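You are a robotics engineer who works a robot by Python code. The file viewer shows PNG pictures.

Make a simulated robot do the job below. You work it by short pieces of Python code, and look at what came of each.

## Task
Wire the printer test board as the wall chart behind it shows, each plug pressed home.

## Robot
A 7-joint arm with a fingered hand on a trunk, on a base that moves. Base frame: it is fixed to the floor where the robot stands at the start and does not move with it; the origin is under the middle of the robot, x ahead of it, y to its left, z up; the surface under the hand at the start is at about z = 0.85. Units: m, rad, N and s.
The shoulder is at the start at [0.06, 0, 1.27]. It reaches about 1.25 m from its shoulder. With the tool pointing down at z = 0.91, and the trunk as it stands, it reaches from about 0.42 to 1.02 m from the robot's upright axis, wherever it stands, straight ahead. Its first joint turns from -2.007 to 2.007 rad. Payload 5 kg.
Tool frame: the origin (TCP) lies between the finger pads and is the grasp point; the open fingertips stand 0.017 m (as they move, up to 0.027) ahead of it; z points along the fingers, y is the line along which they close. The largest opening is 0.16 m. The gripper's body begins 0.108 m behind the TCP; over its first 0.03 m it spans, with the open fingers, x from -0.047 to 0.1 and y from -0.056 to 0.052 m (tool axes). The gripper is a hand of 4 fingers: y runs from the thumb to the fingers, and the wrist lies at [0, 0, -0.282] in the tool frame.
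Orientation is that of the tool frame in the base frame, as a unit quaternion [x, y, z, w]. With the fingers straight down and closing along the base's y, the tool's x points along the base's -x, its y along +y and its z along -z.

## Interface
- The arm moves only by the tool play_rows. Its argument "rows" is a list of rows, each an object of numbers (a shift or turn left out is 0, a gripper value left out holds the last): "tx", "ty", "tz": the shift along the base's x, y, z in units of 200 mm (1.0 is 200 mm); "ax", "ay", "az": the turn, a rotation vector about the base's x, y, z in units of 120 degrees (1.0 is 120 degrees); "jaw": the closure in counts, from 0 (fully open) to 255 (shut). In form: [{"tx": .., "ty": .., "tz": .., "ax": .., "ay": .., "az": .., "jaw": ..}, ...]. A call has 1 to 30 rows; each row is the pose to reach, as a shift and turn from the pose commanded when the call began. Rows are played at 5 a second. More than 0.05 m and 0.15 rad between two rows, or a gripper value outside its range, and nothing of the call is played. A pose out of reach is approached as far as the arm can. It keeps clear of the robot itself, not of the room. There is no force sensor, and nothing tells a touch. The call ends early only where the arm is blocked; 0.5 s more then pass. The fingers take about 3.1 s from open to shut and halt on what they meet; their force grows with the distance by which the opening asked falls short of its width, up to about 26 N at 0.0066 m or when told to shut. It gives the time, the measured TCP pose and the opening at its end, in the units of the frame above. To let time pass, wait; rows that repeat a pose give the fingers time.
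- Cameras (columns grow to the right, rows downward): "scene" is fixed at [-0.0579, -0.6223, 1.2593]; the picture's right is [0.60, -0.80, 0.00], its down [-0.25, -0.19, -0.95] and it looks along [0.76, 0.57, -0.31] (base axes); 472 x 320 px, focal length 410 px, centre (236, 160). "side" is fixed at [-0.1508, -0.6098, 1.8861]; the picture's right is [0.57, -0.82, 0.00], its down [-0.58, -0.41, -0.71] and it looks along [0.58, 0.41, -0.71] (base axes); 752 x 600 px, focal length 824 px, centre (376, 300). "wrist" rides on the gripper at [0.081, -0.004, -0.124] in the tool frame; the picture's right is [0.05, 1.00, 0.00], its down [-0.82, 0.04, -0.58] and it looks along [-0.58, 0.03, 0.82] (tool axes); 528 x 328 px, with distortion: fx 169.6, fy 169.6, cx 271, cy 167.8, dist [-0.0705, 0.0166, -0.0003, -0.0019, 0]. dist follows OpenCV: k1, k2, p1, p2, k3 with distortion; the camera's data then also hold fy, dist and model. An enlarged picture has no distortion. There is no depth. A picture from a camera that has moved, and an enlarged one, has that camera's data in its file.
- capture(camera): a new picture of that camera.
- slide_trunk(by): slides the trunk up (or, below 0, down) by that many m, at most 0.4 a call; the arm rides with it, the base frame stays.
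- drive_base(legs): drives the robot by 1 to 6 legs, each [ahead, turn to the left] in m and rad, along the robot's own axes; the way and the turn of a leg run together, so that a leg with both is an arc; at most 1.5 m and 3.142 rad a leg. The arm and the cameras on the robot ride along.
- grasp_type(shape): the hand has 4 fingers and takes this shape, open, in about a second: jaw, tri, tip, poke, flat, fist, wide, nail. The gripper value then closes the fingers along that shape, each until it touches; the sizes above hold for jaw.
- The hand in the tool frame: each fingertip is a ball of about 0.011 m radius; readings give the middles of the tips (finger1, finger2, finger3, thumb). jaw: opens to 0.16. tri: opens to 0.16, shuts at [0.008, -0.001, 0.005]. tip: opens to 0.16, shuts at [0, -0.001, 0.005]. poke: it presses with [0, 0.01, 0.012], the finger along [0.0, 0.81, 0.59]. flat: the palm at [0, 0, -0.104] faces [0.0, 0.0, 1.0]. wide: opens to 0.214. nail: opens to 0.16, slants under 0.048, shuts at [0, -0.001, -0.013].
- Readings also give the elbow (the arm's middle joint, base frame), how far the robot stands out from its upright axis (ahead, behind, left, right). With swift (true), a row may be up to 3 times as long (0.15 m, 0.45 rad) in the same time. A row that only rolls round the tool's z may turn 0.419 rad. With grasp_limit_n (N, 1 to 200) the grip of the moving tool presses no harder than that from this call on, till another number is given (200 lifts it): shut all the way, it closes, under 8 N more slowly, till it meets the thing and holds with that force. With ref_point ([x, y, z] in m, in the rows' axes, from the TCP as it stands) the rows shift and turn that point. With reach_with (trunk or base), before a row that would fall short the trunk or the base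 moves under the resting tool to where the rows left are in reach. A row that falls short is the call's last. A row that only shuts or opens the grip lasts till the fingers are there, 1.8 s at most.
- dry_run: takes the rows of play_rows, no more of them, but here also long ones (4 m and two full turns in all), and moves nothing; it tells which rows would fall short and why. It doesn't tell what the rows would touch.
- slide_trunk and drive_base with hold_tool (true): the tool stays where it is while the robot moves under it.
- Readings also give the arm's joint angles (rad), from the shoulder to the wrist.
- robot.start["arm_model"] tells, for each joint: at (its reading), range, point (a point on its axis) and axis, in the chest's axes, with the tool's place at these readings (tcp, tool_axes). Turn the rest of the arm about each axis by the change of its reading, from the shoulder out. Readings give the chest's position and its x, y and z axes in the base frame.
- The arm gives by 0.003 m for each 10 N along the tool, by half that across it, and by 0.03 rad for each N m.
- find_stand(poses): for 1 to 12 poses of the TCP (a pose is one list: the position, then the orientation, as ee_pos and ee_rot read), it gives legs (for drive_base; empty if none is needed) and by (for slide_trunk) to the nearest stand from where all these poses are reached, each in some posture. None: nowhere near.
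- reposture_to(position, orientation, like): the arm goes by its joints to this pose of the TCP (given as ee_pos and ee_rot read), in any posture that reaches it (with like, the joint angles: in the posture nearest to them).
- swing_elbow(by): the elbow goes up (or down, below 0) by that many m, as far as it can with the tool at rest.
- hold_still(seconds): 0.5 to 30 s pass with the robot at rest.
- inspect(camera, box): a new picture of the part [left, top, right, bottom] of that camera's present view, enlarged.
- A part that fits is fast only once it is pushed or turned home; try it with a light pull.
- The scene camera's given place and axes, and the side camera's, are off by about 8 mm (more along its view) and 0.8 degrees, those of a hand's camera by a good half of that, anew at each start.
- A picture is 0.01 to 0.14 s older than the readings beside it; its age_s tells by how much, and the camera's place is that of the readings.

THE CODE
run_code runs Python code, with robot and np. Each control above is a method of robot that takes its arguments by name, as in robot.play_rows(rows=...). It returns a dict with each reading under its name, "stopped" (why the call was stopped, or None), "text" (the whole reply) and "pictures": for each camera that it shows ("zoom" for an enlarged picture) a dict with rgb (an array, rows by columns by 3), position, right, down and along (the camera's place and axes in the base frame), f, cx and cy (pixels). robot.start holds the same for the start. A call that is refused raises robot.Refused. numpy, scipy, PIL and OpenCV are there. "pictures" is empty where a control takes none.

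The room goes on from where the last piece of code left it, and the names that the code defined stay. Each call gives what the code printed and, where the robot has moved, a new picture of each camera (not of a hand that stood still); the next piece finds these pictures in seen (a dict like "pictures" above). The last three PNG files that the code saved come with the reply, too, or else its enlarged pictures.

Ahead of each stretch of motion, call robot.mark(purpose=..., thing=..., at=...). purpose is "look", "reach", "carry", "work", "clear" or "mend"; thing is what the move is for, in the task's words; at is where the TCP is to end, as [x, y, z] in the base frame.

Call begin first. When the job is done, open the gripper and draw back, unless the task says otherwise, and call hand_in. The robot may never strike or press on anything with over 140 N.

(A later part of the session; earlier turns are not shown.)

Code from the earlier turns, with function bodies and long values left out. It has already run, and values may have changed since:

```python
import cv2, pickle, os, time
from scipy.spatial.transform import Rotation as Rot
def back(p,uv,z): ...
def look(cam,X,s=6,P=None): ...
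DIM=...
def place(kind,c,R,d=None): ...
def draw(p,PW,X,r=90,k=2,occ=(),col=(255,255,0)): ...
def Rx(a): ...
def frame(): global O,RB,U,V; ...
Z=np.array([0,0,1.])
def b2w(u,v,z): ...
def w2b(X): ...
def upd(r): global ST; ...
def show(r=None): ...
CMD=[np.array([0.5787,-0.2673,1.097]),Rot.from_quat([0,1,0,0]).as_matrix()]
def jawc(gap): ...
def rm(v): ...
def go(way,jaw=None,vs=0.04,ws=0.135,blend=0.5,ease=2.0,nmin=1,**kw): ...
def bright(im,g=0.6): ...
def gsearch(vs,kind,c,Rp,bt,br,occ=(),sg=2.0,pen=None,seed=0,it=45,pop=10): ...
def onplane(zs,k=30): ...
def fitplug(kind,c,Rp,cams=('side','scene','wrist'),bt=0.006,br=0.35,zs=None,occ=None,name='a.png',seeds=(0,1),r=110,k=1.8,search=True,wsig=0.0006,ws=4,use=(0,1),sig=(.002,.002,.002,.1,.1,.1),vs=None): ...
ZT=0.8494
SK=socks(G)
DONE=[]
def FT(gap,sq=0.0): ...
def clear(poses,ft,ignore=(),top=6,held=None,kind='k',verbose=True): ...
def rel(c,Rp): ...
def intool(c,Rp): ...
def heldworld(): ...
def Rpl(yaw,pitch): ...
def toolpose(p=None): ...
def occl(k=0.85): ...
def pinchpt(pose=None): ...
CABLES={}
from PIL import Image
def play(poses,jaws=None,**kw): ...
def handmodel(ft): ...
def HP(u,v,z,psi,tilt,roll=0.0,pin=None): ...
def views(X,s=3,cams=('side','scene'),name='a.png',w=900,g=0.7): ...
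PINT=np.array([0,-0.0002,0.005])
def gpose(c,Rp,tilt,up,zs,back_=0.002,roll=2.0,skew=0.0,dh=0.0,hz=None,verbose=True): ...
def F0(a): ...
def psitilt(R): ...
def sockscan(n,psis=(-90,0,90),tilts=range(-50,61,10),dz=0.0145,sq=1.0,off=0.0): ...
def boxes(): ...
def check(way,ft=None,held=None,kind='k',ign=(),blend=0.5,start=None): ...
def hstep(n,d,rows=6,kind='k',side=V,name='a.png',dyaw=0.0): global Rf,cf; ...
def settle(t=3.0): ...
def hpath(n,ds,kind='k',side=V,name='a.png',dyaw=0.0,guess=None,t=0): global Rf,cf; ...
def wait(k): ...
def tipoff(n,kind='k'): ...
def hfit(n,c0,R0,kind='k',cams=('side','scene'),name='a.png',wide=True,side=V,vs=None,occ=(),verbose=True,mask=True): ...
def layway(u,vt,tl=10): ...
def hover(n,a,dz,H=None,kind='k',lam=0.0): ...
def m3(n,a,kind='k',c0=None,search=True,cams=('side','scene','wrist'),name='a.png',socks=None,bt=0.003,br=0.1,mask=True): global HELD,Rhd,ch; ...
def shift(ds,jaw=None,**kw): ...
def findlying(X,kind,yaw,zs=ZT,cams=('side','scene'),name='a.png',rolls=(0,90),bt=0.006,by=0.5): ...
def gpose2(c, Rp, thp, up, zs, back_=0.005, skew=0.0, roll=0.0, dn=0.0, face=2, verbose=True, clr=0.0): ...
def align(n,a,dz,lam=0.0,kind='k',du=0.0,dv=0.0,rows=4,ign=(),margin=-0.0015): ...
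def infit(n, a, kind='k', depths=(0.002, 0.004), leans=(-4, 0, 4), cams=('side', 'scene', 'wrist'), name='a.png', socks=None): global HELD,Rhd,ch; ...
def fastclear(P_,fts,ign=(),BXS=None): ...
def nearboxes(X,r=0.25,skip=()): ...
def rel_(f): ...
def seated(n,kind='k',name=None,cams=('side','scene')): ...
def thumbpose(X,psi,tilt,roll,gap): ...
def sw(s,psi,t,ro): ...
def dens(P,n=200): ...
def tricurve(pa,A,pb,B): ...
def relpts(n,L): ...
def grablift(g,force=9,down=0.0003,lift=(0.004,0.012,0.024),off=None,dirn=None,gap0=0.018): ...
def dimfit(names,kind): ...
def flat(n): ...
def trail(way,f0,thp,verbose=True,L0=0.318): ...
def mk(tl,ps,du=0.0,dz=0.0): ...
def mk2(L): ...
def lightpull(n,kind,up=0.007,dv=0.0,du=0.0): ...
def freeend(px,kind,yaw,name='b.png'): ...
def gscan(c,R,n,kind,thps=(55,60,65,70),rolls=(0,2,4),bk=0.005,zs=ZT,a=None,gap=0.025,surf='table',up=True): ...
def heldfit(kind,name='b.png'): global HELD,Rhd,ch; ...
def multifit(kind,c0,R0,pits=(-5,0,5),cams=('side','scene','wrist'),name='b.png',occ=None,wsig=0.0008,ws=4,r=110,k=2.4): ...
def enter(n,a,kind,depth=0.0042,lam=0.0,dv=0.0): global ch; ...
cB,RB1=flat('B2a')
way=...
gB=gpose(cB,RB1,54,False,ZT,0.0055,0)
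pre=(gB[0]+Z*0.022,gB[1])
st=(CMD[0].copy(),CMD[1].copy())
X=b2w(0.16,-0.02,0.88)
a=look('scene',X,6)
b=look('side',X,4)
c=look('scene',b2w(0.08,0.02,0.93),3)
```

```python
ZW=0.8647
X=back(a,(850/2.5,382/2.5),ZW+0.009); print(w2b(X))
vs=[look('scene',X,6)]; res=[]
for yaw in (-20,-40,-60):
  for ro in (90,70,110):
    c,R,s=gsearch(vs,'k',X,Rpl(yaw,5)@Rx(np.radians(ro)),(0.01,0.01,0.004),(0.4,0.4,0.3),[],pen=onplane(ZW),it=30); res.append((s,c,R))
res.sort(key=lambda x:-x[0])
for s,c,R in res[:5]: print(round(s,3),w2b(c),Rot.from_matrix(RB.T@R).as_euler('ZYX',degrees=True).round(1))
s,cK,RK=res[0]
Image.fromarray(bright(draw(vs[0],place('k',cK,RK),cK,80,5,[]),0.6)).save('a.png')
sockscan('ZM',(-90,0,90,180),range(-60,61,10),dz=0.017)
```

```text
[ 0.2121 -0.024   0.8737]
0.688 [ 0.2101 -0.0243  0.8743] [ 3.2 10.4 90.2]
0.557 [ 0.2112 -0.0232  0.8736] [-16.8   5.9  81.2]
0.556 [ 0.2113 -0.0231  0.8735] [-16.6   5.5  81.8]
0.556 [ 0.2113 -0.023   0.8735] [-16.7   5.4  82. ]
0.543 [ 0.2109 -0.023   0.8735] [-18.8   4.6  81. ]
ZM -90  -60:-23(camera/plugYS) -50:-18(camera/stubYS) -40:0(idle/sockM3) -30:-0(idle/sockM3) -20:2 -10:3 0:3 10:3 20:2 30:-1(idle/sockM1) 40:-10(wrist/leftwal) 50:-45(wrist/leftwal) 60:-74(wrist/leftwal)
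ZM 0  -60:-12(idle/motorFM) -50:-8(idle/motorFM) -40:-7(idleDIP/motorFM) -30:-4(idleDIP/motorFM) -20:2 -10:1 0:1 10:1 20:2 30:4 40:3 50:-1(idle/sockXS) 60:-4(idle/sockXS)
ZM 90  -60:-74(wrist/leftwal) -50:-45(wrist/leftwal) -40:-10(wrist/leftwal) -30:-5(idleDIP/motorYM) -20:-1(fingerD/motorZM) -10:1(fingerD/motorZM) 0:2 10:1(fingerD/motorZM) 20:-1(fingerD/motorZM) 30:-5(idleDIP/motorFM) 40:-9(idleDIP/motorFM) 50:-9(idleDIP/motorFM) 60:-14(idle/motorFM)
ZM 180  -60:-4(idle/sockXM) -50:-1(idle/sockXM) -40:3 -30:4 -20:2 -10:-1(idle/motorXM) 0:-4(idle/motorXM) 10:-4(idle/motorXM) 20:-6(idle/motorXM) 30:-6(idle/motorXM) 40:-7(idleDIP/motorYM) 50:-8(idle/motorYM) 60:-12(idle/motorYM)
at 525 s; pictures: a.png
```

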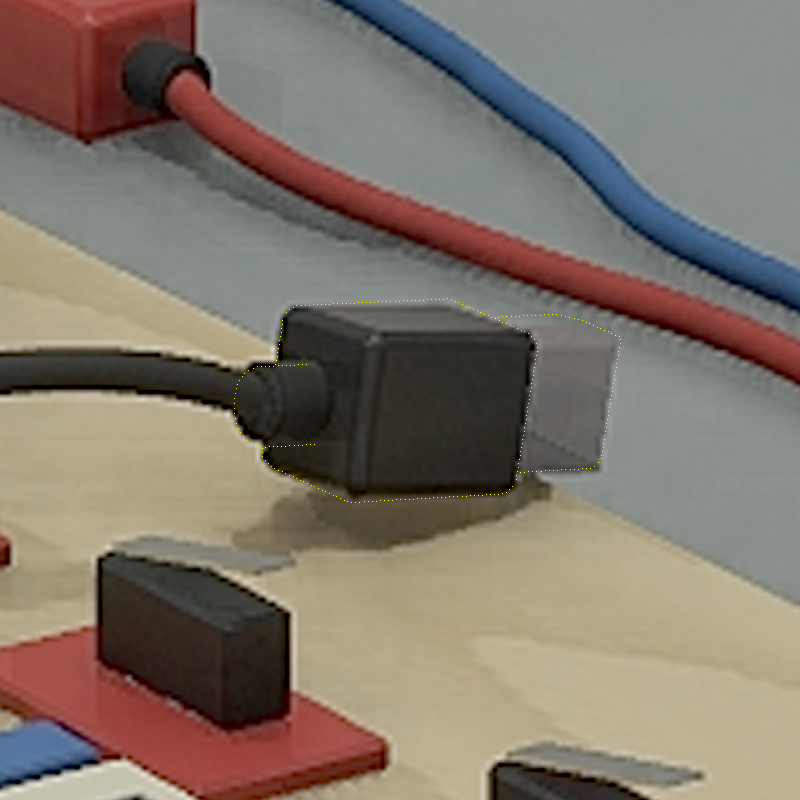

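```python
def gscan2(c,R,n,kind,a,thps,rolls,skews=(0,),bk=0.006,zs=ZT,surf='table',up=True,face=2,gap=0.023,depth=None):
    BX=[b for b in boxes() if np.linalg.norm(np.maximum(np.abs((c-b[1])@b[2])-b[3],0))<0.35]; names,C,Rr=handmodel(FT(gap)); act=np.array([m in('finger','thumb','fingernail','thumbnail') for m in names])
    for thp in thps:
      for sk in skews:
        for ro in rolls:
            g=gpose2(c,R,thp,up,zs,bk,sk,ro,face=face,verbose=False); X=C@g[1].T+g[0]; W=[]
            for bn,cb,Rb,h in BX:
                q=np.abs((X-cb)@Rb)-h; dd=np.linalg.norm(np.maximum(q,0),axis=-1)+np.minimum(q.max(-1),0)-Rr
                if bn==surf: dd=np.where(act,9,dd)
                j=dd.argmin(); W.append((dd[j],names[j]+'/'+bn))
            W.sort(); H=(g[1].T@(c-g[0]),g[1].T@R); pp=R.T@(g[0]+g[1]@PINT-c)
            P_=hover(n,a,-(depth or DIM[kind][3]),H,kind); w2=fastclear(P_,[handmodel(FT(0.0095,1))],BXS=nearboxes(SK[n],0.35))
            print(thp,sk,ro,'off %.1f'%(abs(pp[face])*1e3),np.round(psitilt(g[1])),['%s %.1f'%(w[1],w[0]*1e3) for w in W[:3]],'| sock',np.round(psitilt(P_[1])),'%s %.1f'%(w2[1],w2[0]*1e3))
gscan2(cK,RK,'ZM','k',U,(45,50,55,60),(2,4,6),zs=ZW,surf='board',face=1)
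```

```text
45 0 2 off 5.1 [ 3. 35.  2.] ['idle/fan -5.3', 'thumbmid/motorFM 2.8', 'idleDIP/switchZS 3.8'] | sock [  2. -45.   0.] idleDIP/motorFM -8.4
45 0 4 off 6.1 [ 3. 35.  4.] ['idle/fan -0.0', 'thumbmid/motorFM 1.4', 'thumbprox/shaftFM 3.2'] | sock [  4. -45.   1.] idleDIP/motorFM -9.8
45 0 6 off 7.1 [ 3. 34.  6.] ['thumbmid/motorFM 0.2', 'thumbprox/shaftFM 1.5', 'idle/fan 5.3'] | sock [  6. -45.   1.] idleDIP/motorFM -11.4
50 0 2 off 5.0 [ 3. 40.  2.] ['idle/fan -8.5', 'idleDIP/switchZS 0.1', 'thumbmid/motorFM 1.5'] | sock [  2. -40.   0.] idleDIP/motorFM -8.4
50 0 4 off 5.9 [ 3. 40.  4.] ['idle/fan -3.2', 'thumbmid/motorFM 0.2', 'idleDIP/switchZS 3.9'] | sock [  4. -40.   1.] idleDIP/motorFM -9.9
50 0 6 off 7.0 [ 3. 39.  6.] ['thumbmid/motorFM -1.0', 'idle/fan 2.1', 'thumbPIP/shaftFM 2.7'] | sock [  6. -40.   1.] idleDIP/motorFM -11.3
55 0 2 off 4.7 [ 3. 45.  2.] ['idle/fan -11.8', 'idleDIP/switchZS -3.1', 'thumbPIP/motorFM -0.3'] | sock [  2. -35.   0.] idleDIP/motorFM -7.4
55 0 4 off 5.7 [ 3. 44.  4.] ['idle/fan -6.5', 'thumbPIP/motorFM -1.0', 'idleDIP/switchZS 0.2'] | sock [  4. -35.   1.] idleDIP/motorFM -8.3
55 0 6 off 6.8 [ 3. 44.  6.] ['thumbmid/motorFM -2.2', 'idle/fan -1.1', 'thumbPIP/shaftFM 2.2'] | sock [  6. -35.   1.] idleDIP/motorFM -8.7
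60 0 2 off 4.3 [ 3. 50.  2.] ['idle/fan -13.8', 'idleDIP/switchZS -5.3', 'idle/board -2.8'] | sock [  2. -30.   0.] idleDIP/motorFM -5.1
60 0 4 off 5.4 [ 3. 49.  4.] ['idle/fan -9.8', 'thumbPIP/motorFM -4.2', 'idleDIP/switchZS -3.2'] | sock [  4. -30.   1.] idleDIP/motorFM -5.5
60 0 6 off 6.4 [ 3. 49.  6.] ['thumbPIP/motorFM -5.2', 'idle/fan -4.4', 'idleDIP/switchZS 0.2'] | sock [  6. -30.   1.] idleDIP/motorFM -5.6
at 525 s; pictures: none, as the robot has not moved
```

```python
gscan2(cK,RK,'ZM','k',U,(50,55,60),(1,3,5),skews=(6,12,18),zs=ZW,surf='board',face=1)
```

```text
50 6 1 off 4.5 [ 9. 40.  1.] ['idle/fan -11.1', 'idle/board 1.2', 'idleDIP/switchZS 1.5'] | sock [  2. -40.  -6.] idleDIP/motorFM -8.9
50 6 3 off 5.4 [ 9. 40.  3.] ['idle/fan -5.9', 'thumbmid/motorFM 3.6', 'idleDIP/switchZS 4.3'] | sock [  4. -39.  -5.] idleDIP/motorFM -10.3
50 6 5 off 6.5 [ 9. 39.  5.] ['idle/fan -0.5', 'thumbmid/motorFM 2.4', 'thumbmid/switchXS 5.8'] | sock [  6. -39.  -5.] idleDIP/motorFM -11.9
50 12 1 off 4.5 [15. 40.  1.] ['idle/fan -4.7', 'idle/board 1.2', 'thumbmid/switchXS 4.2'] | sock [  3. -39. -12.] idle/motorFM -14.0
50 12 3 off 5.4 [15. 40.  3.] ['idle/fan -0.8', 'thumbmid/switchXS 3.8', 'thumbPIP/motorFM 6.2'] | sock [  5. -38. -11.] idle/motorFM -15.0
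50 12 5 off 6.5 [15. 39.  5.] ['idle/fan 2.8', 'thumbmid/switchXS 3.6', 'thumbPIP/motorFM 5.2'] | sock [  7. -38. -11.] idle/motorFM -14.1
50 18 1 off 4.5 [21. 40.  1.] ['thumbDIP/switchXS -0.8', 'idle/board 1.2', 'idleDIP/fan 3.6'] | sock [  4. -37. -18.] idle/board -20.2
50 18 3 off 5.4 [21. 40.  3.] ['thumbDIP/switchXS -0.7', 'idle/board 6.4', 'idle/fan 7.3'] | sock [  6. -37. -17.] idle/board -19.4
50 18 5 off 6.5 [21. 39.  5.] ['thumbDIP/switchXS -0.5', 'thumbmid/motorFM 9.2', 'idle/fan 10.8'] | sock [  8. -36. -17.] idle/motorFM -19.4
55 6 1 off 4.3 [ 9. 45.  1.] ['idle/fan -14.3', 'idle/board -2.0', 'idleDIP/switchZS -0.7'] | sock [  2. -35.  -6.] idleDIP/motorFM -8.6
55 6 3 off 5.2 [ 9. 45.  3.] ['idle/fan -9.1', 'thumbPIP/motorFM 0.8', 'idleDIP/switchZS 1.3'] | sock [  4. -34.  -5.] idleDIP/motorFM -10.0
55 6 5 off 6.2 [ 9. 44.  5.] ['idle/fan -3.8', 'thumbPIP/motorFM -0.3', 'thumbmid/switchXS 3.6'] | sock [  6. -34.  -5.] idleDIP/motorFM -11.6
55 12 1 off 4.3 [15. 45.  1.] ['idle/fan -8.1', 'idle/board -2.0', 'thumbmid/switchXS 2.0'] | sock [  3. -34. -12.] idle/motorFM -11.8
55 12 3 off 5.2 [15. 45.  3.] ['idle/fan -3.6', 'thumbmid/switchXS 1.7', 'idle/board 3.2'] | sock [  5. -33. -11.] idleDIP/motorFM -11.7
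55 12 5 off 6.2 [15. 44.  5.] ['idle/fan 1.0', 'thumbmid/switchXS 1.5', 'thumbmid/motorFM 4.2'] | sock [  7. -33. -11.] idleDIP/motorFM -13.3
55 18 1 off 4.3 [21. 45.  1.] ['idle/board -2.0', 'thumbDIP/switchXS -0.9', 'idleDIP/fan -0.5'] | sock [  4. -32. -18.] idle/board -18.2
55 18 3 off 5.2 [21. 45.  3.] ['thumbDIP/switchXS -0.8', 'idle/board 3.2', 'idleDIP/fan 3.5'] | sock [  6. -32. -17.] idle/board -17.3
55 18 5 off 6.2 [21. 44.  5.] ['thumbDIP/switchXS -0.8', 'idleDIP/fan 8.0', 'idle/board 8.5'] | sock [  8. -31. -17.] idle/motorFM -17.4
60 6 1 off 3.9 [ 9. 50.  1.] ['idle/fan -14.3', 'idle/board -5.4', 'idle/switchZS -2.8'] | sock [  2. -30.  -6.] idleDIP/motorFM -8.2
60 6 3 off 4.8 [ 9. 50.  3.] ['idle/fan -12.4', 'idleDIP/switchZS -0.8', 'idle/board -0.1'] | sock [  4. -30.  -5.] idleDIP/motorFM -9.7
60 6 5 off 5.9 [ 9. 49.  5.] ['idle/fan -7.1', 'thumbmid/motorFM -1.2', 'idleDIP/switchZS 1.3'] | sock [  6. -29.  -5.] idleDIP/motorFM -11.2
60 12 1 off 3.9 [15. 50.  1.] ['idle/fan -8.8', 'idle/board -5.4', 'idle/switchZS -0.8'] | sock [  3. -29. -12.] idleDIP/motorFM -9.6
60 12 3 off 4.8 [15. 50.  3.] ['idle/fan -6.9', 'thumbmid/switchXS -0.6', 'idle/board -0.1'] | sock [  5. -29. -11.] idleDIP/motorFM -11.0
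60 12 5 off 5.9 [15. 49.  5.] ['idle/fan -2.2', 'thumbmid/switchXS -0.8', 'thumbmid/motorFM 3.2'] | sock [  7. -28. -11.] idleDIP/motorFM -12.6
60 18 1 off 3.9 [21. 50.  1.] ['idle/board -5.4', 'idleDIP/fan -4.2', 'thumbmid/switchXS -1.4'] | sock [  4. -28. -18.] idle/board -16.0
60 18 3 off 4.8 [21. 50.  3.] ['thumbmid/switchXS -1.8', 'idleDIP/fan -0.6', 'idle/board -0.1'] | sock [  6. -27. -17.] idle/board -15.1
60 18 5 off 5.9 [21. 49.  5.] ['thumbmid/switchXS -2.0', 'idleDIP/fan 3.6', 'idle/board 5.2'] | sock [  8. -27. -17.] idleDIP/motorFM -14.8
at 525 s; pictures: none, as the robot has not moved
```

```python
gscan2(cK,RK,'ZM','k',U,(25,30,35,40),(0,2,3),skews=(0,),zs=ZW,surf='board',face=1)
uZ,vZ=w2b(SK['ZM'])[:2]
for t in (-25,-15,0,15):
    for ps_ in (-5,0,5):
        g=HP(uZ+0.005,vZ,SK['ZM'][2]+0.0165,ps_,t,0,PINT); print(t,ps_); clear([g],FT(0.0085,1),top=3); clear([(g[0]+Z*0.002,g[1])],FT(0.0165,0),top=3)
```

```text
25 0 0 off 5.0 [ 3. 15. -0.] ['idle/fan 2.5', 'thumbmid/motorFM 7.3', 'thumbPIP/shaftFM 7.8'] | sock [  0. -65.   0.] wrist/chart -28.2
25 0 2 off 4.6 [ 3. 15.  2.] ['thumbmid/motorFM 5.5', 'thumbPIP/shaftFM 6.1', 'idle/fan 6.4'] | sock [  2. -65.   0.] wrist/chart -28.1
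25 0 3 off 5.1 [ 3. 15.  3.] ['thumbmid/motorFM 4.9', 'thumbPIP/shaftFM 5.4', 'idle/fan 9.0'] | sock [  3. -65.   1.] wrist/chart -28.6
30 0 0 off 5.2 [ 3. 20. -0.] ['idle/fan -0.4', 'thumbmid/motorFM 7.1', 'thumbPIP/shaftFM 7.8'] | sock [ -0. -60.   0.] wrist/chart -16.8
30 0 2 off 4.9 [ 3. 20.  2.] ['idle/fan 3.7', 'thumbmid/motorFM 5.4', 'thumbPIP/shaftFM 5.9'] | sock [  2. -60.   0.] wrist/chart -16.9
30 0 3 off 5.3 [ 3. 20.  3.] ['thumbPIP/shaftFM 4.7', 'thumbmid/motorFM 4.8', 'idle/fan 6.3'] | sock [  3. -60.   1.] wrist/chart -17.3
35 0 0 off 5.2 [ 3. 25. -0.] ['idle/fan -3.4', 'thumbmid/motorFM 6.7', 'idleDIP/switchZS 7.9'] | sock [  0. -55.   0.] idle/motorFM -11.8
35 0 2 off 5.1 [ 3. 25.  2.] ['idle/fan 0.8', 'thumbmid/motorFM 5.1', 'thumbPIP/shaftFM 5.8'] | sock [  2. -55.   0.] idle/motorFM -13.0
35 0 3 off 5.5 [ 3. 25.  3.] ['idle/fan 3.4', 'thumbmid/motorFM 4.3', 'thumbprox/shaftFM 4.7'] | sock [  3. -55.   1.] idle/motorFM -12.7
40 0 0 off 5.0 [ 3. 30. -0.] ['idle/fan -6.6', 'idleDIP/switchZS 4.3', 'idle/board 5.7'] | sock [ -0. -50.   0.] idle/motorFM -9.1
40 0 2 off 5.1 [ 3. 30.  2.] ['idle/fan -2.2', 'thumbmid/motorFM 4.0', 'thumbprox/shaftFM 5.2'] | sock [  2. -50.   0.] idle/motorFM -8.7
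40 0 3 off 5.6 [ 3. 30.  3.] ['idle/fan 0.4', 'thumbmid/motorFM 3.3', 'thumbprox/shaftFM 4.2'] | sock [  3. -50.   1.] idleDIP/motorFM -9.0
-25 -5
  clearance mm: idleDIP/motorFM 0.3@0, fingernail/sockZM 2.5@0, idle/motorFM 2.7@0 of 1
  clearance mm: fingermid/stubFM 1.6@0, fingerDIP/stubFM 1.7@0, finger/stubFM 4.1@0 of 1
-25 0
  clearance mm: idleDIP/motorFM -1.6@0, idle/switchXS -0.4@0, idle/motorFM -0.1@0 of 1
  clearance mm: fingerDIP/stubFM 1.3@0, fingermid/stubFM 5.0@0, fingermid/plugFM 5.6@0 of 1
-25 5
  clearance mm: idleDIP/motorFM -3.1@0, idle/motorFM -2.9@0, idle/switchXS -1.1@0 of 1
  clearance mm: fingerDIP/stubFM 4.0@0, thumbmid/stubYM 5.2@0, thumbDIP/stubYM 5.7@0 of 1
-15 -5
  clearance mm: fingermid/stubFM 1.8@0, fingernail/sockZM 2.7@0, fingerDIP/plugFM 5.2@0 of 1
  clearance mm: fingermid/stubFM -0.2@0, fingerDIP/stubFM 2.2@0, finger/stubFM 3.6@0 of 1
-15 0
  clearance mm: fingernail/sockZM 2.6@0, idle/switchXS 2.9@0, idle/motorFM 3.6@0 of 1
  clearance mm: fingerDIP/stubFM 1.3@0, fingermid/stubFM 2.2@0, finger/stubFM 4.8@0 of 1
-15 5
  clearance mm: idle/motorFM 0.6@0, fingernail/sockZM 2.4@0, idle/switchXS 3.1@0 of 1
  clearance mm: fingerDIP/stubFM 1.5@0, thumbmid/stubYM 3.6@0, fingermid/stubFM 5.4@0 of 1
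0 -5
  clearance mm: fingermid/stubFM 1.5@0, fingernail/sockZM 2.8@0, thumbmid/stubYM 4.8@0 of 1
  clearance mm: fingermid/stubFM -0.5@0, thumbDIP/stubYM 3.6@0, finger/stubFM 3.7@0 of 1
0 0
  clearance mm: fingermid/stubFM 1.5@0, fingernail/sockZM 3.2@0, thumbmid/stubYM 4.0@0 of 1
  clearance mm: fingermid/stubFM -0.5@0, fingerDIP/stubFM 1.6@0, thumbmid/stubYM 3.4@0 of 1
0 5
  clearance mm: fingermid/stubFM 2.7@0, fingernail/sockZM 2.9@0, fingerDIP/stubFM 3.9@0 of 1
  clearance mm: fingerDIP/stubFM 0.7@0, fingermid/stubFM 1.0@0, thumbmid/stubYM 3.4@0 of 1
15 -5
  clearance mm: fingermid/stubFM 2.1@0, fingernail/sockZM 2.4@0, thumbmid/stubYM 2.9@0 of 1
  clearance mm: fingermid/stubFM -0.0@0, thumbmid/stubYM 2.2@0, fingerDIP/stubFM 2.3@0 of 1
15 0
  clearance mm: fingermid/stubFM 1.3@0, fingernail/sockZM 2.6@0, thumbmid/stubYM 3.4@0 of 1
  clearance mm: fingermid/stubFM -1.0@0, fingerDIP/plugFM 2.4@0, thumbmid/stubYM 2.6@0 of 1
15 5
  clearance mm: idle/sockXS 0.3@0, fingermid/stubFM 0.9@0, fingernail/sockZM 2.7@0 of 1
  clearance mm: fingermid/stubFM -1.3@0, fingerDIP/stubFM 0.4@0, fingerDIP/plugFM 2.1@0 of 1
at 525 s; pictures: none, as the robot has not moved
```

```python
CABLES['B1']=dens([b2w(0,0,0.912),b2w(0.002,0,0.935),b2w(0.03,-0.015,0.965),b2w(0.08,-0.04,0.998),b2w(0.115,-0.055,0.995),b2w(0.125,-0.058,0.96),b2w(0.117,-0.056,0.912)],60)
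CABLES['K4']=dens([b2w(0,0.072,0.912),b2w(0,0.06,0.945),b2w(0.04,0.035,0.945),b2w(0.10,0.045,0.975),b2w(0.15,0.056,0.985),b2w(0.145,0.056,0.955),b2w(0.117,0.056,0.93),b2w(0.117,0.056,0.912)],60)
CABLES.pop('K3')
gK=gpose2(cK,RK,32,True,ZW,0.006,0,2.5,face=1); pre=(gK[0]+Z*0.024,gK[1])
way=[HP(0.04,-0.40,0.94,3,-48,0,PINT),HP(0.15,-0.27,0.985,3,-15,1,PINT),HP(0.225,-0.09,0.975,3,14,2,PINT),HP(0.215,-0.03,0.935,3,22,2.5,PINT),pre]
ck=check(way,FT(0.025)); print(ck); assert ck[0]>0.005 and ck[1]>0.02 and ck[2]
robot.mark(purpose='mend',thing='black plug pulled out of Z MOTOR',at=gK[0].tolist())
r=go(way,jawc(0.025),vs=0.038,ws=0.125); show()
cK2,RK2=multifit('k',cK,RK,pits=(0,))
```

```text
pinch 15.8 over surface, 5.2 off axis psi,tilt,roll [ 3.2 21.6  2.3]
  clearance mm: thumbDIP/motorFM 15.2@86, thumb/motorFM 18.5@86, thumbmid/motorFM 18.9@86, thumbPIP/shaftFM 19.8@86, fingernail/lyingB2a 20.1@0, finger/lyingB2a 20.2@0 of 87
  cables: ['B1 palm 6@86']
  sim end [ 0.31  1.06  0.42  1.77  1.45 -0.43  0.12] err 0.0000 margin j6 0.33 maxstep 0.16 elbow Vt -0.27..-0.01
  arm clearance mm: fore/shelf 81@14, wristj/bracketR 89@9, wristj/backwall 134@0 of 26
  dry 14 rows: every row is in reach
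(0.0152, 0.0815, True)
t 528.5 stop None pos [0.7419, -0.0269, 0.9108] rot [0.975, -0.119, 0.184, 0.04] gap 0.0247
 tips [[0.0299, 0.1243, -0.0143], [0.0008, 0.0228, 0.0063], [-0.0305, 0.1251, -0.0158], [0.0003, -0.0252, 0.0039]]
 q [0.298, 1.049, 0.407, 1.775, 1.461, -0.419, 0.12] elbow [0.432, -0.1169, 1.5642]
  uvz [ 0.2104 -0.0238  0.874 ] ypr [ 3.8 11.8 88.8] [(23, 0.65), (66, 0.89), (110, 0.75)] [156] wcam [0.1 0.5 0.2]
at 528 s; pictures: scene, wrist, side, b.png
```

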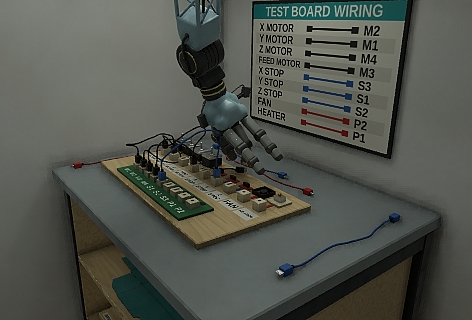

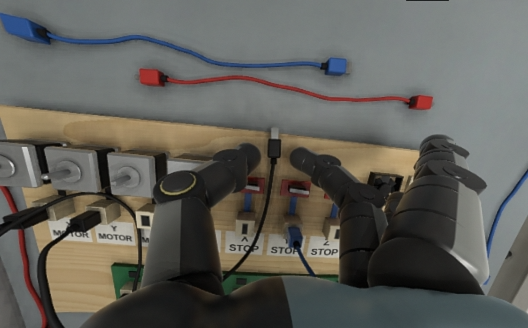

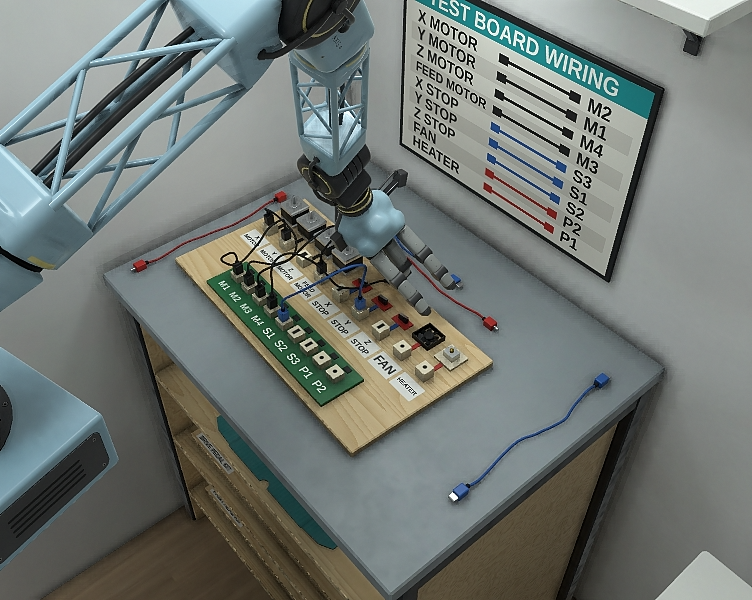

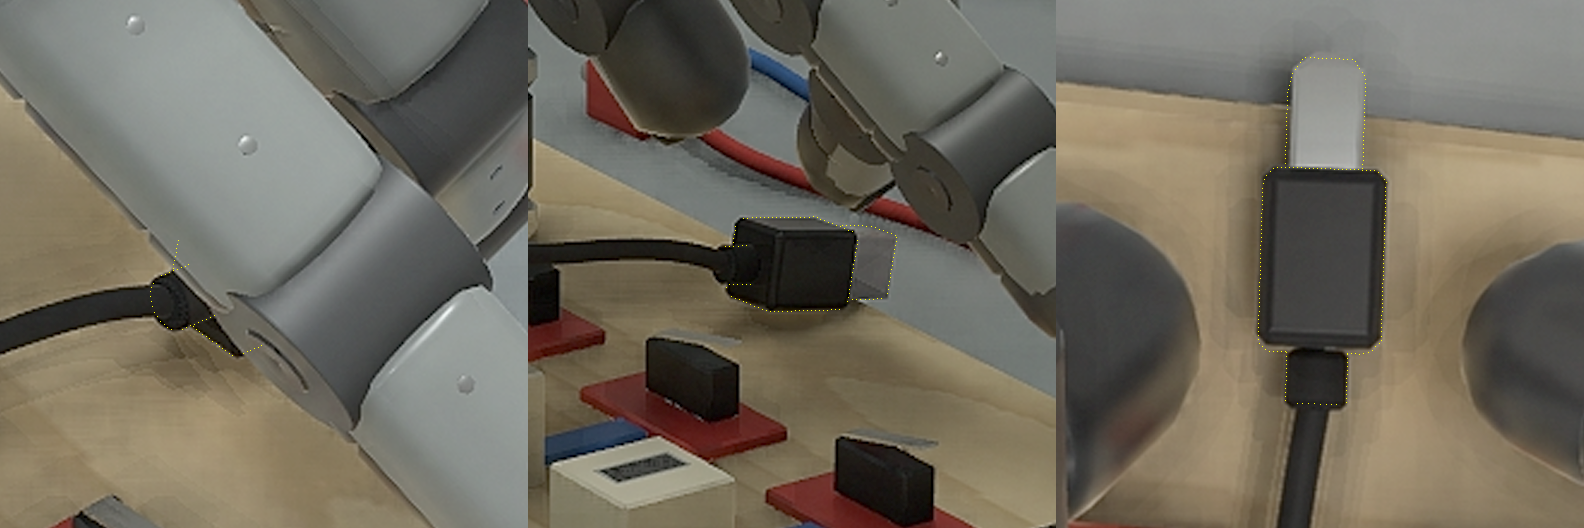

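```python
gK=gpose2(cK2,RK2,33,True,ZW,0.0055,0,1.5,face=1); clear([gK],FT(0.025),top=5); clear([gK],FT(0.009,0.7),top=5)
HELD=(gK[1].T@(cK2-gK[0]),gK[1].T@RK2)
robot.mark(purpose='mend',thing='black plug pulled out of Z MOTOR',at=gK[0].tolist())
grablift(gK,7,down=0.0005,lift=(0.005,0.014,0.028))
c0,R0=heldworld(); ch,Rhd=multifit('k',c0,R0,cams=('scene','wrist')); rel(ch,Rhd); HELD=intool(ch,Rhd); print('thetap',np.degrees(np.arcsin(HELD[1][2,0])))
```

```text
pinch 15.9 over surface, 5.7 off axis psi,tilt,roll [ 4.  21.2  2.7]
  clearance mm: thumbnail/board 0.0@0, fingernail/board 1.4@0, thumb/board 3.5@0, thumbmid/motorFM 3.9@0, thumbPIP/shaftFM 4.4@0 of 1
  clearance mm: idle/switchZS -1.2@0, thumbnail/board -0.0@0, fingernail/board 0.9@0, thumb/board 3.9@0, idle/swbZS 4.6@0 of 1
  off [1.4 1.2 1. ]
  at grasp rel. plan [-0.6 -1.1  0.6] in tool [-0.4  1.1 -0.7]
t 531.2 stop None pos [0.74, -0.0276, 0.9117] rot [0.976, -0.109, 0.182, 0.042] gap 0.0154
 tips [[0.0296, 0.1072, -0.0023], [0.0, 0.0154, 0.0049], [-0.0296, 0.1079, -0.0027], [0.0001, -0.0193, 0.0036]]
 q [0.298, 1.044, 0.403, 1.778, 1.473, -0.414, 0.091] elbow [0.4299, -0.1153, 1.5643]
  uvz [ 0.2096 -0.025   0.8998] ypr [ 2.6 13.7 85.5] [(35, 0.31), (138, 0.7)] [101, 107, 103] wcam [0.2 0.2 0.3]
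  finger, thumb in plug frame [-6.6  3.8 17. ] [ -7.9   5.9 -17.6]
thetap 35.0067039829588
at 531 s; pictures: scene, wrist, side, b.png
```

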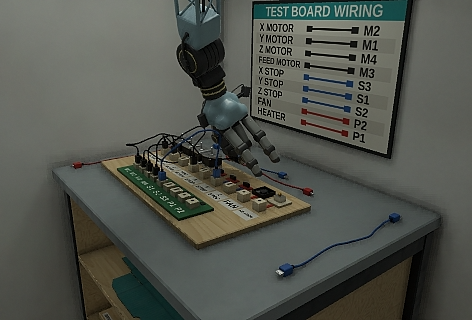

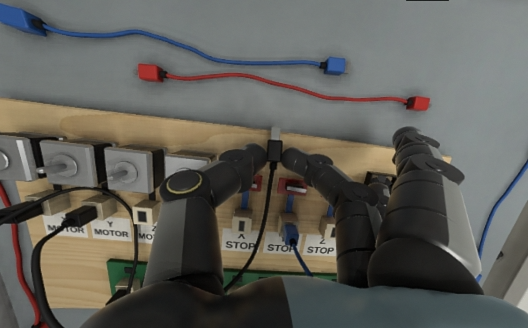

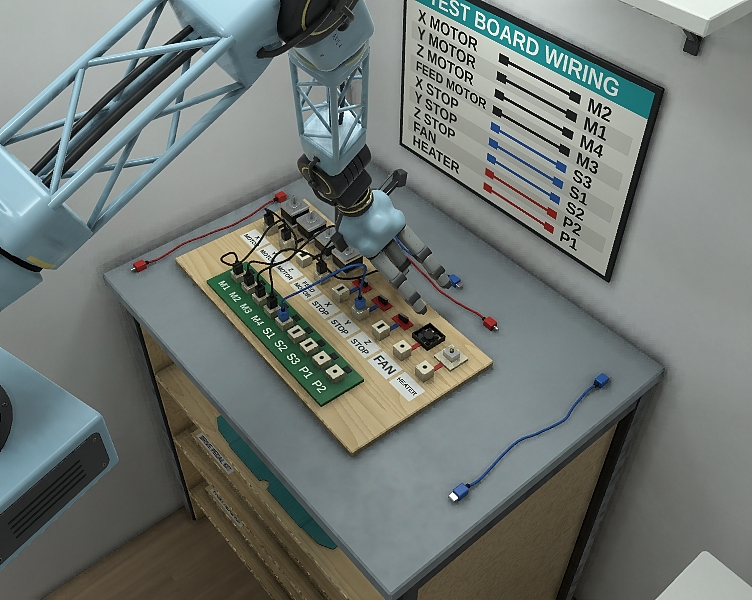

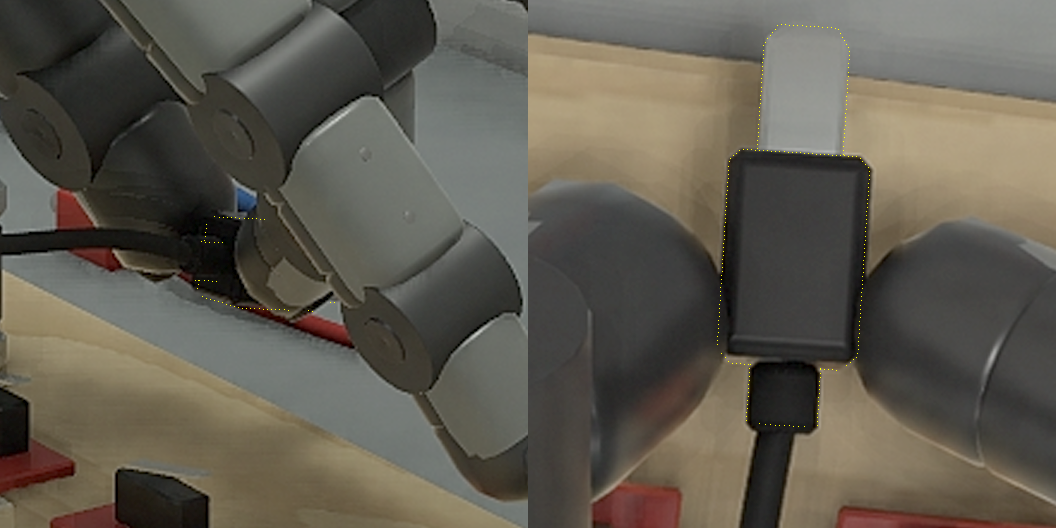

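```python
pl=Rhd.T@(pinchpt(toolpose())-ch); print('pinch in plug',(pl*1e3).round(1))
La=0.0222-pl[0]; Lt=0.0059-abs(pl[1]); THP=35
def wipepose(pit,tilt,uf=0.153,zt=0.8975,gapu=0.0,psi=2.5):
    p=np.radians(pit); du=La*np.cos(p)+Lt*np.sin(p); dz=-La*np.sin(p)+Lt*np.cos(p)
    return HP(uf-gapu-du,vZ,zt-dz,psi,tilt,1.0,PINT)
W0=wipepose(THP+22,-22,gapu=0.004); print(w2b(W0[0]+W0[1]@PINT))
way=[HP(0.185,-0.02,0.985,3,10,2,PINT),HP(0.15,0.02,1.035,3,-2,2,PINT),HP(0.125,0.10,1.025,3,-14,1,PINT),(W0[0]+Z*0.045-U*0.004,W0[1]),W0]
print(check(way,held=HELD))
arc=[wipepose(p_,t_) for p_,t_ in ((57,-22),(66,-20),(75,-17),(84,-14),(92,-12))]
clear(arc,np.array(ST['fingertips']))
```

```text
pinch in plug [-7.2  4.8  1.1]
[0.132  0.1118 0.9215]
  clearance mm: HELD/motorZM 3.8@54, HELD/sockZM 12.7@54, fingerDIP/stubFM 12.7@54, thumbDIP/stubYM 15.4@54, thumb/motorZM 17.3@54, fingermid/stubFM 17.5@54 of 55
  cables: ['K4 fingerprox -8@52']
  sim end [ 0.28  1.37  0.81  1.18  2.44 -1.26 -0.8 ] err 0.0000 margin j5 0.41 maxstep 0.19 elbow Vt -0.07..0.02
  arm clearance mm: fore/shelf 52@9, wristj/bracketL 65@12, wristj/chart 122@16 of 17
  dry 9 rows: every row is in reach
(0.0038, 0.0517, True)
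  clearance mm: fingernail/motorZM 10.5@3, thumbnail/motorZM 10.7@3, finger/shaftZM 11.6@4, thumb/shaftZM 12.9@4, fingerDIP/shaftFM 13.5@4, thumb/motorZM 13.7@4 of 5
at 531 s; pictures: scene, wrist, side
```

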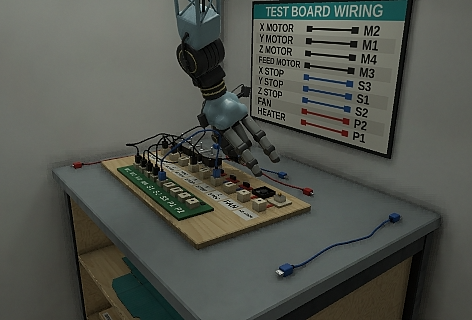

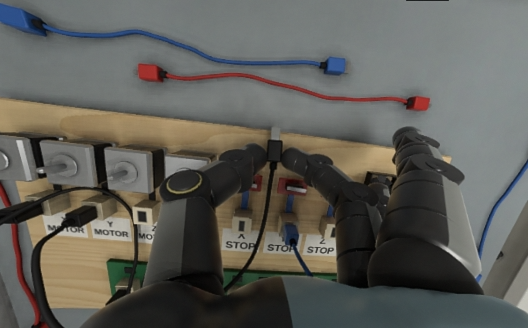

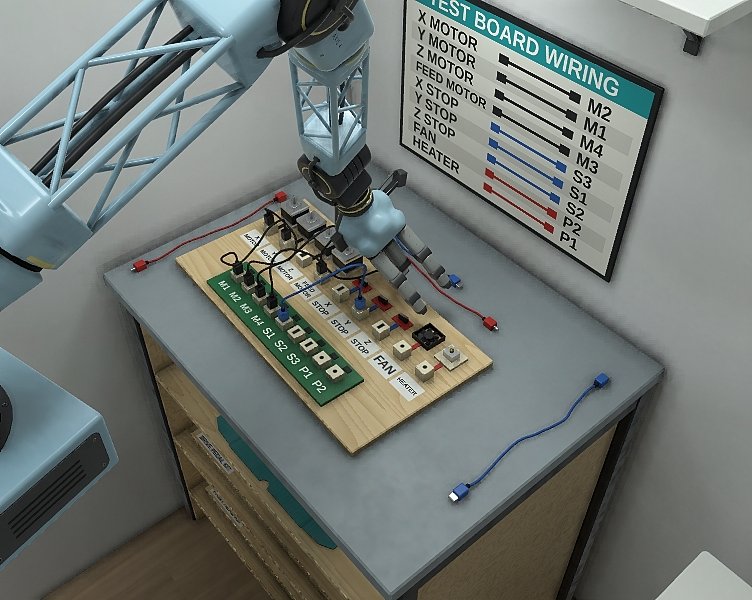

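```python
W0=wipepose(THP+22,-22,gapu=0.008); way[-2:]=[(W0[0]+Z*0.045-U*0.002,W0[1]),W0]
robot.mark(purpose='mend',thing='black plug back to Z MOTOR',at=W0[0].tolist())
r=go(way,255,vs=0.025,ws=0.09,grasp_limit_n=7); show()
c0,R0=heldworld(); ch,Rhd=multifit('k',c0,R0,cams=('side','scene','wrist')); rel(ch,Rhd); HELD=intool(ch,Rhd); print('thetap',np.degrees(np.arcsin(HELD[1][2,0])))
views(b2w(0.11,0.08,0.94),3,name='a.png')
```

```text
t 534.9 stop None pos [0.7117, 0.1242, 0.9278] rot [0.973, -0.13, -0.19, -0.018] gap 0.0137
 tips [[0.0293, 0.1093, -0.0028], [-0.0001, 0.0135, 0.0062], [-0.0307, 0.1094, -0.0034], [0.0001, -0.0193, 0.0036]]
 q [0.286, 1.365, 0.81, 1.189, 2.433, -1.255, -0.792] elbow [0.4773, -0.1105, 1.4219]
  uvz [0.129  0.1132 0.9133] ypr [ 2.4 58.2 87.6] [(59, 0.46), (53, 0.72), (134, 0.72)] [158, 159, 161] wcam [ 0.  -0.3  0.5]
  finger, thumb in plug frame [-7.4  4.1 15.6] [ -8.4   7.5 -17.1]
thetap 36.21676172558408
at 535 s; pictures: scene, wrist, side, b.png, a.png
```

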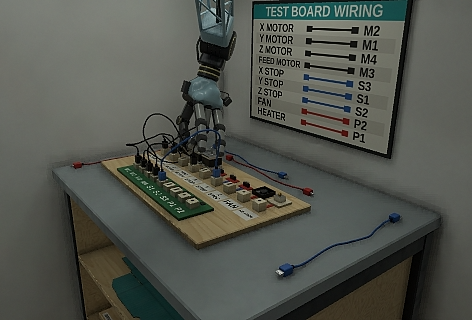

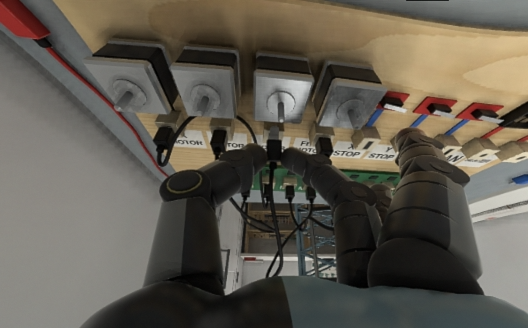

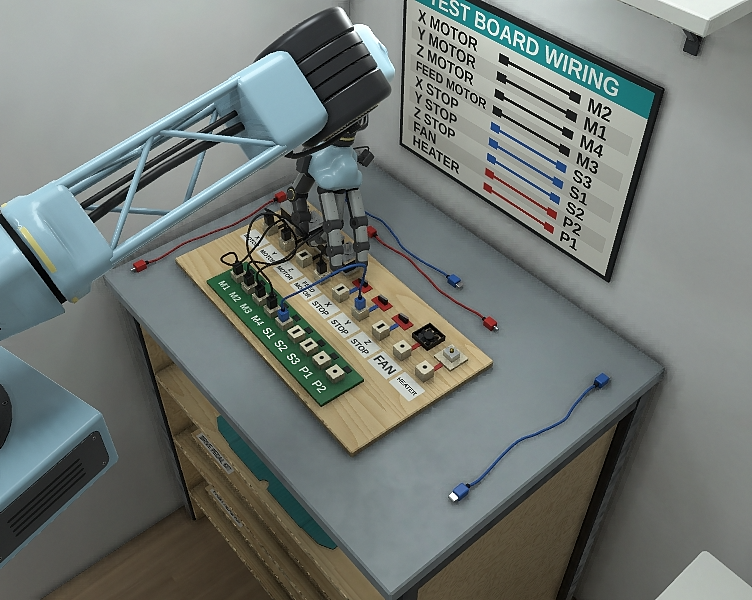

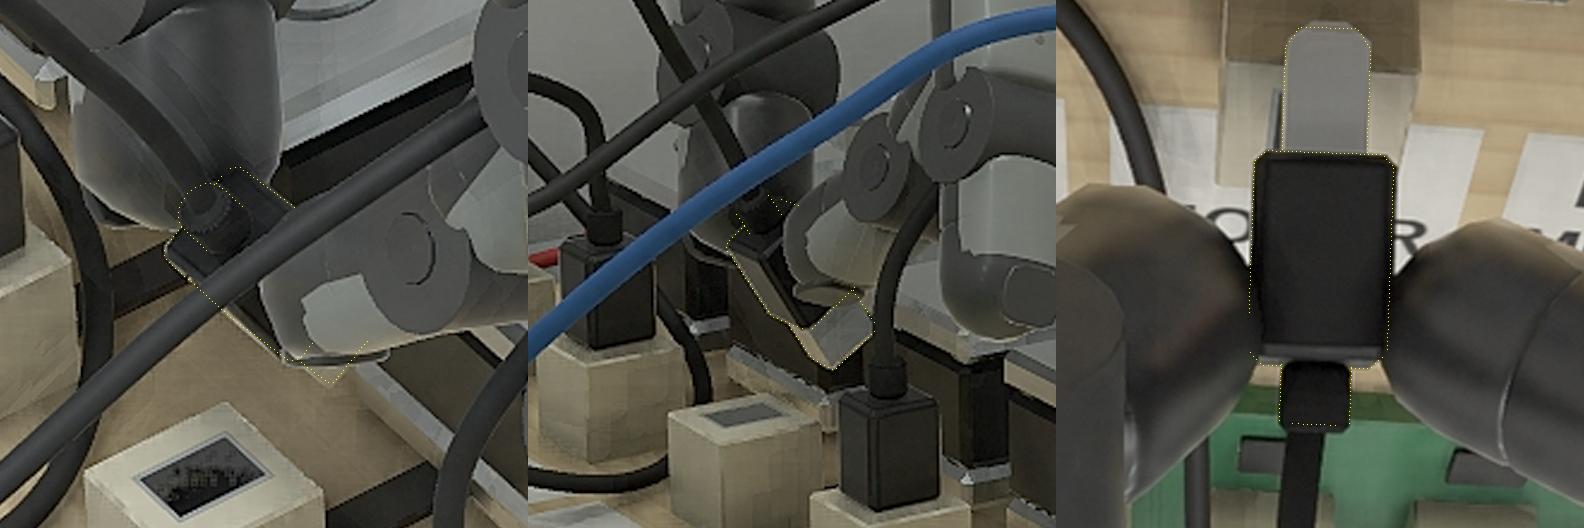

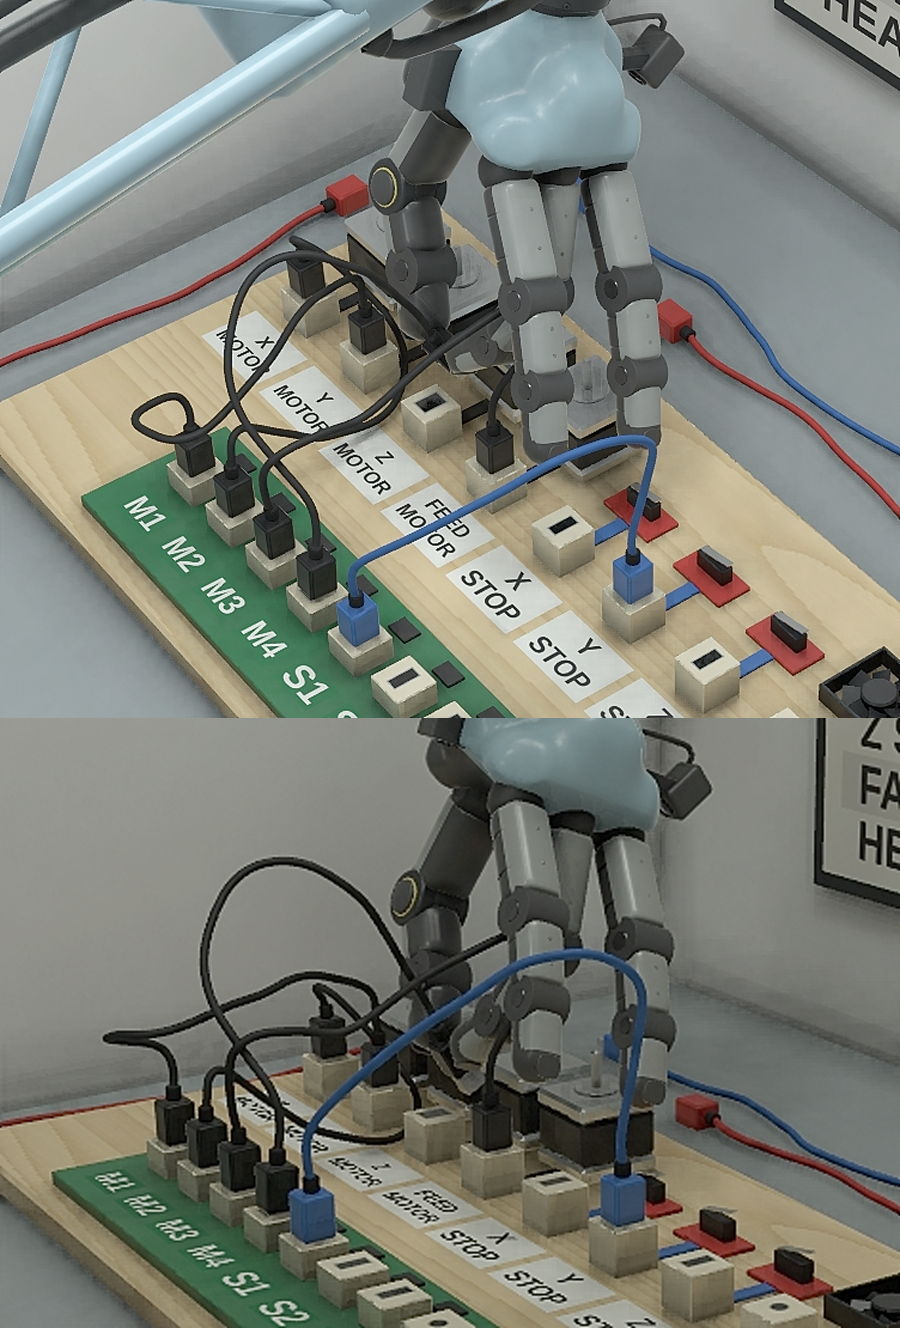

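```python
pl=Rhd.T@(pinchpt(toolpose())-ch); La=0.0222-pl[0]; Lt=0.0059-abs(pl[1]); print(pl*1e3)
arc=[wipepose(58,-22,gapu=0.003)]+[wipepose(p_,t_,zt=z_) for p_,t_,z_ in ((58,-22,0.8972),(65,-21,0.8972),(72,-19,0.8974),(79,-17,0.8976),(85,-15,0.8978),(90,-13.5,0.898),(92,-13,0.898))]
clear(arc,np.array(ST['fingertips']),top=4)
robot.mark(purpose='mend',thing='turn the black plug upright in the pinch',at=arc[-1][0].tolist())
r=play(arc,255,grasp_limit_n=6); show()
pp=pinchpt(toolpose()); Rg=rm(V*np.radians(90-58.2))@Rhd; c0=pp-Rg@pl
ch,Rhd=multifit('k',c0,Rg,pits=(0,),cams=('side','scene','wrist')); 
ch,Rhd=fitplug('k',ch,Rhd,cams=('side','scene','wrist'),search=True,occ=occl(),name='b.png',r=110,k=2.4,use=(0,1,2),bt=0.003,br=0.2,seeds=(0,))
rel(ch,Rhd); HELD=intool(ch,Rhd); print('thetap',np.degrees(np.arcsin(HELD[1][2,0])))
```

```text
[-7.8322  5.6216  0.6288]
  clearance mm: fingernail/motorZM 10.2@5, finger/shaftZM 10.2@7, thumbnail/motorZM 11.4@4, thumb/shaftZM 12.5@7 of 8
t 536.8 stop None pos [0.7366, 0.1166, 0.9335] rot [0.985, -0.131, -0.112, -0.009] gap 0.0138
 tips [[0.0304, 0.1096, -0.0042], [-0.0001, 0.0152, 0.0053], [-0.03, 0.11, -0.0039], [0.0002, -0.0179, 0.0031]]
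 q [0.295, 1.304, 0.787, 1.272, 2.351, -1.112, -0.731] elbow [0.4709, -0.1121, 1.4524]
  uvz [0.1477 0.1119 0.922 ] ypr [ 130.2   84.3 -145.4] [(90, 0.64), (61, 0.72), (95, 0.74)] [171] wcam [-1.   0.8  0. ]
scores [np.float64(0.412)]
uvz [0.1477 0.1119 0.922 ] yaw(board),pitch,roll [ 129.1   84.3 -146.1] low 0.8994 wcam [-1.   0.8  0.1] sd [0.27 0.24 0.27] [0.9 0.3 0.5] [(91, 0.66), (61, 0.69), (95, 0.76)] 15s
  finger, thumb in plug frame [-7.5  4.5 17.5] [ -6.7   7.  -15.6]
thetap 79.08108306543828
at 537 s; pictures: scene, wrist, side, b.png
```

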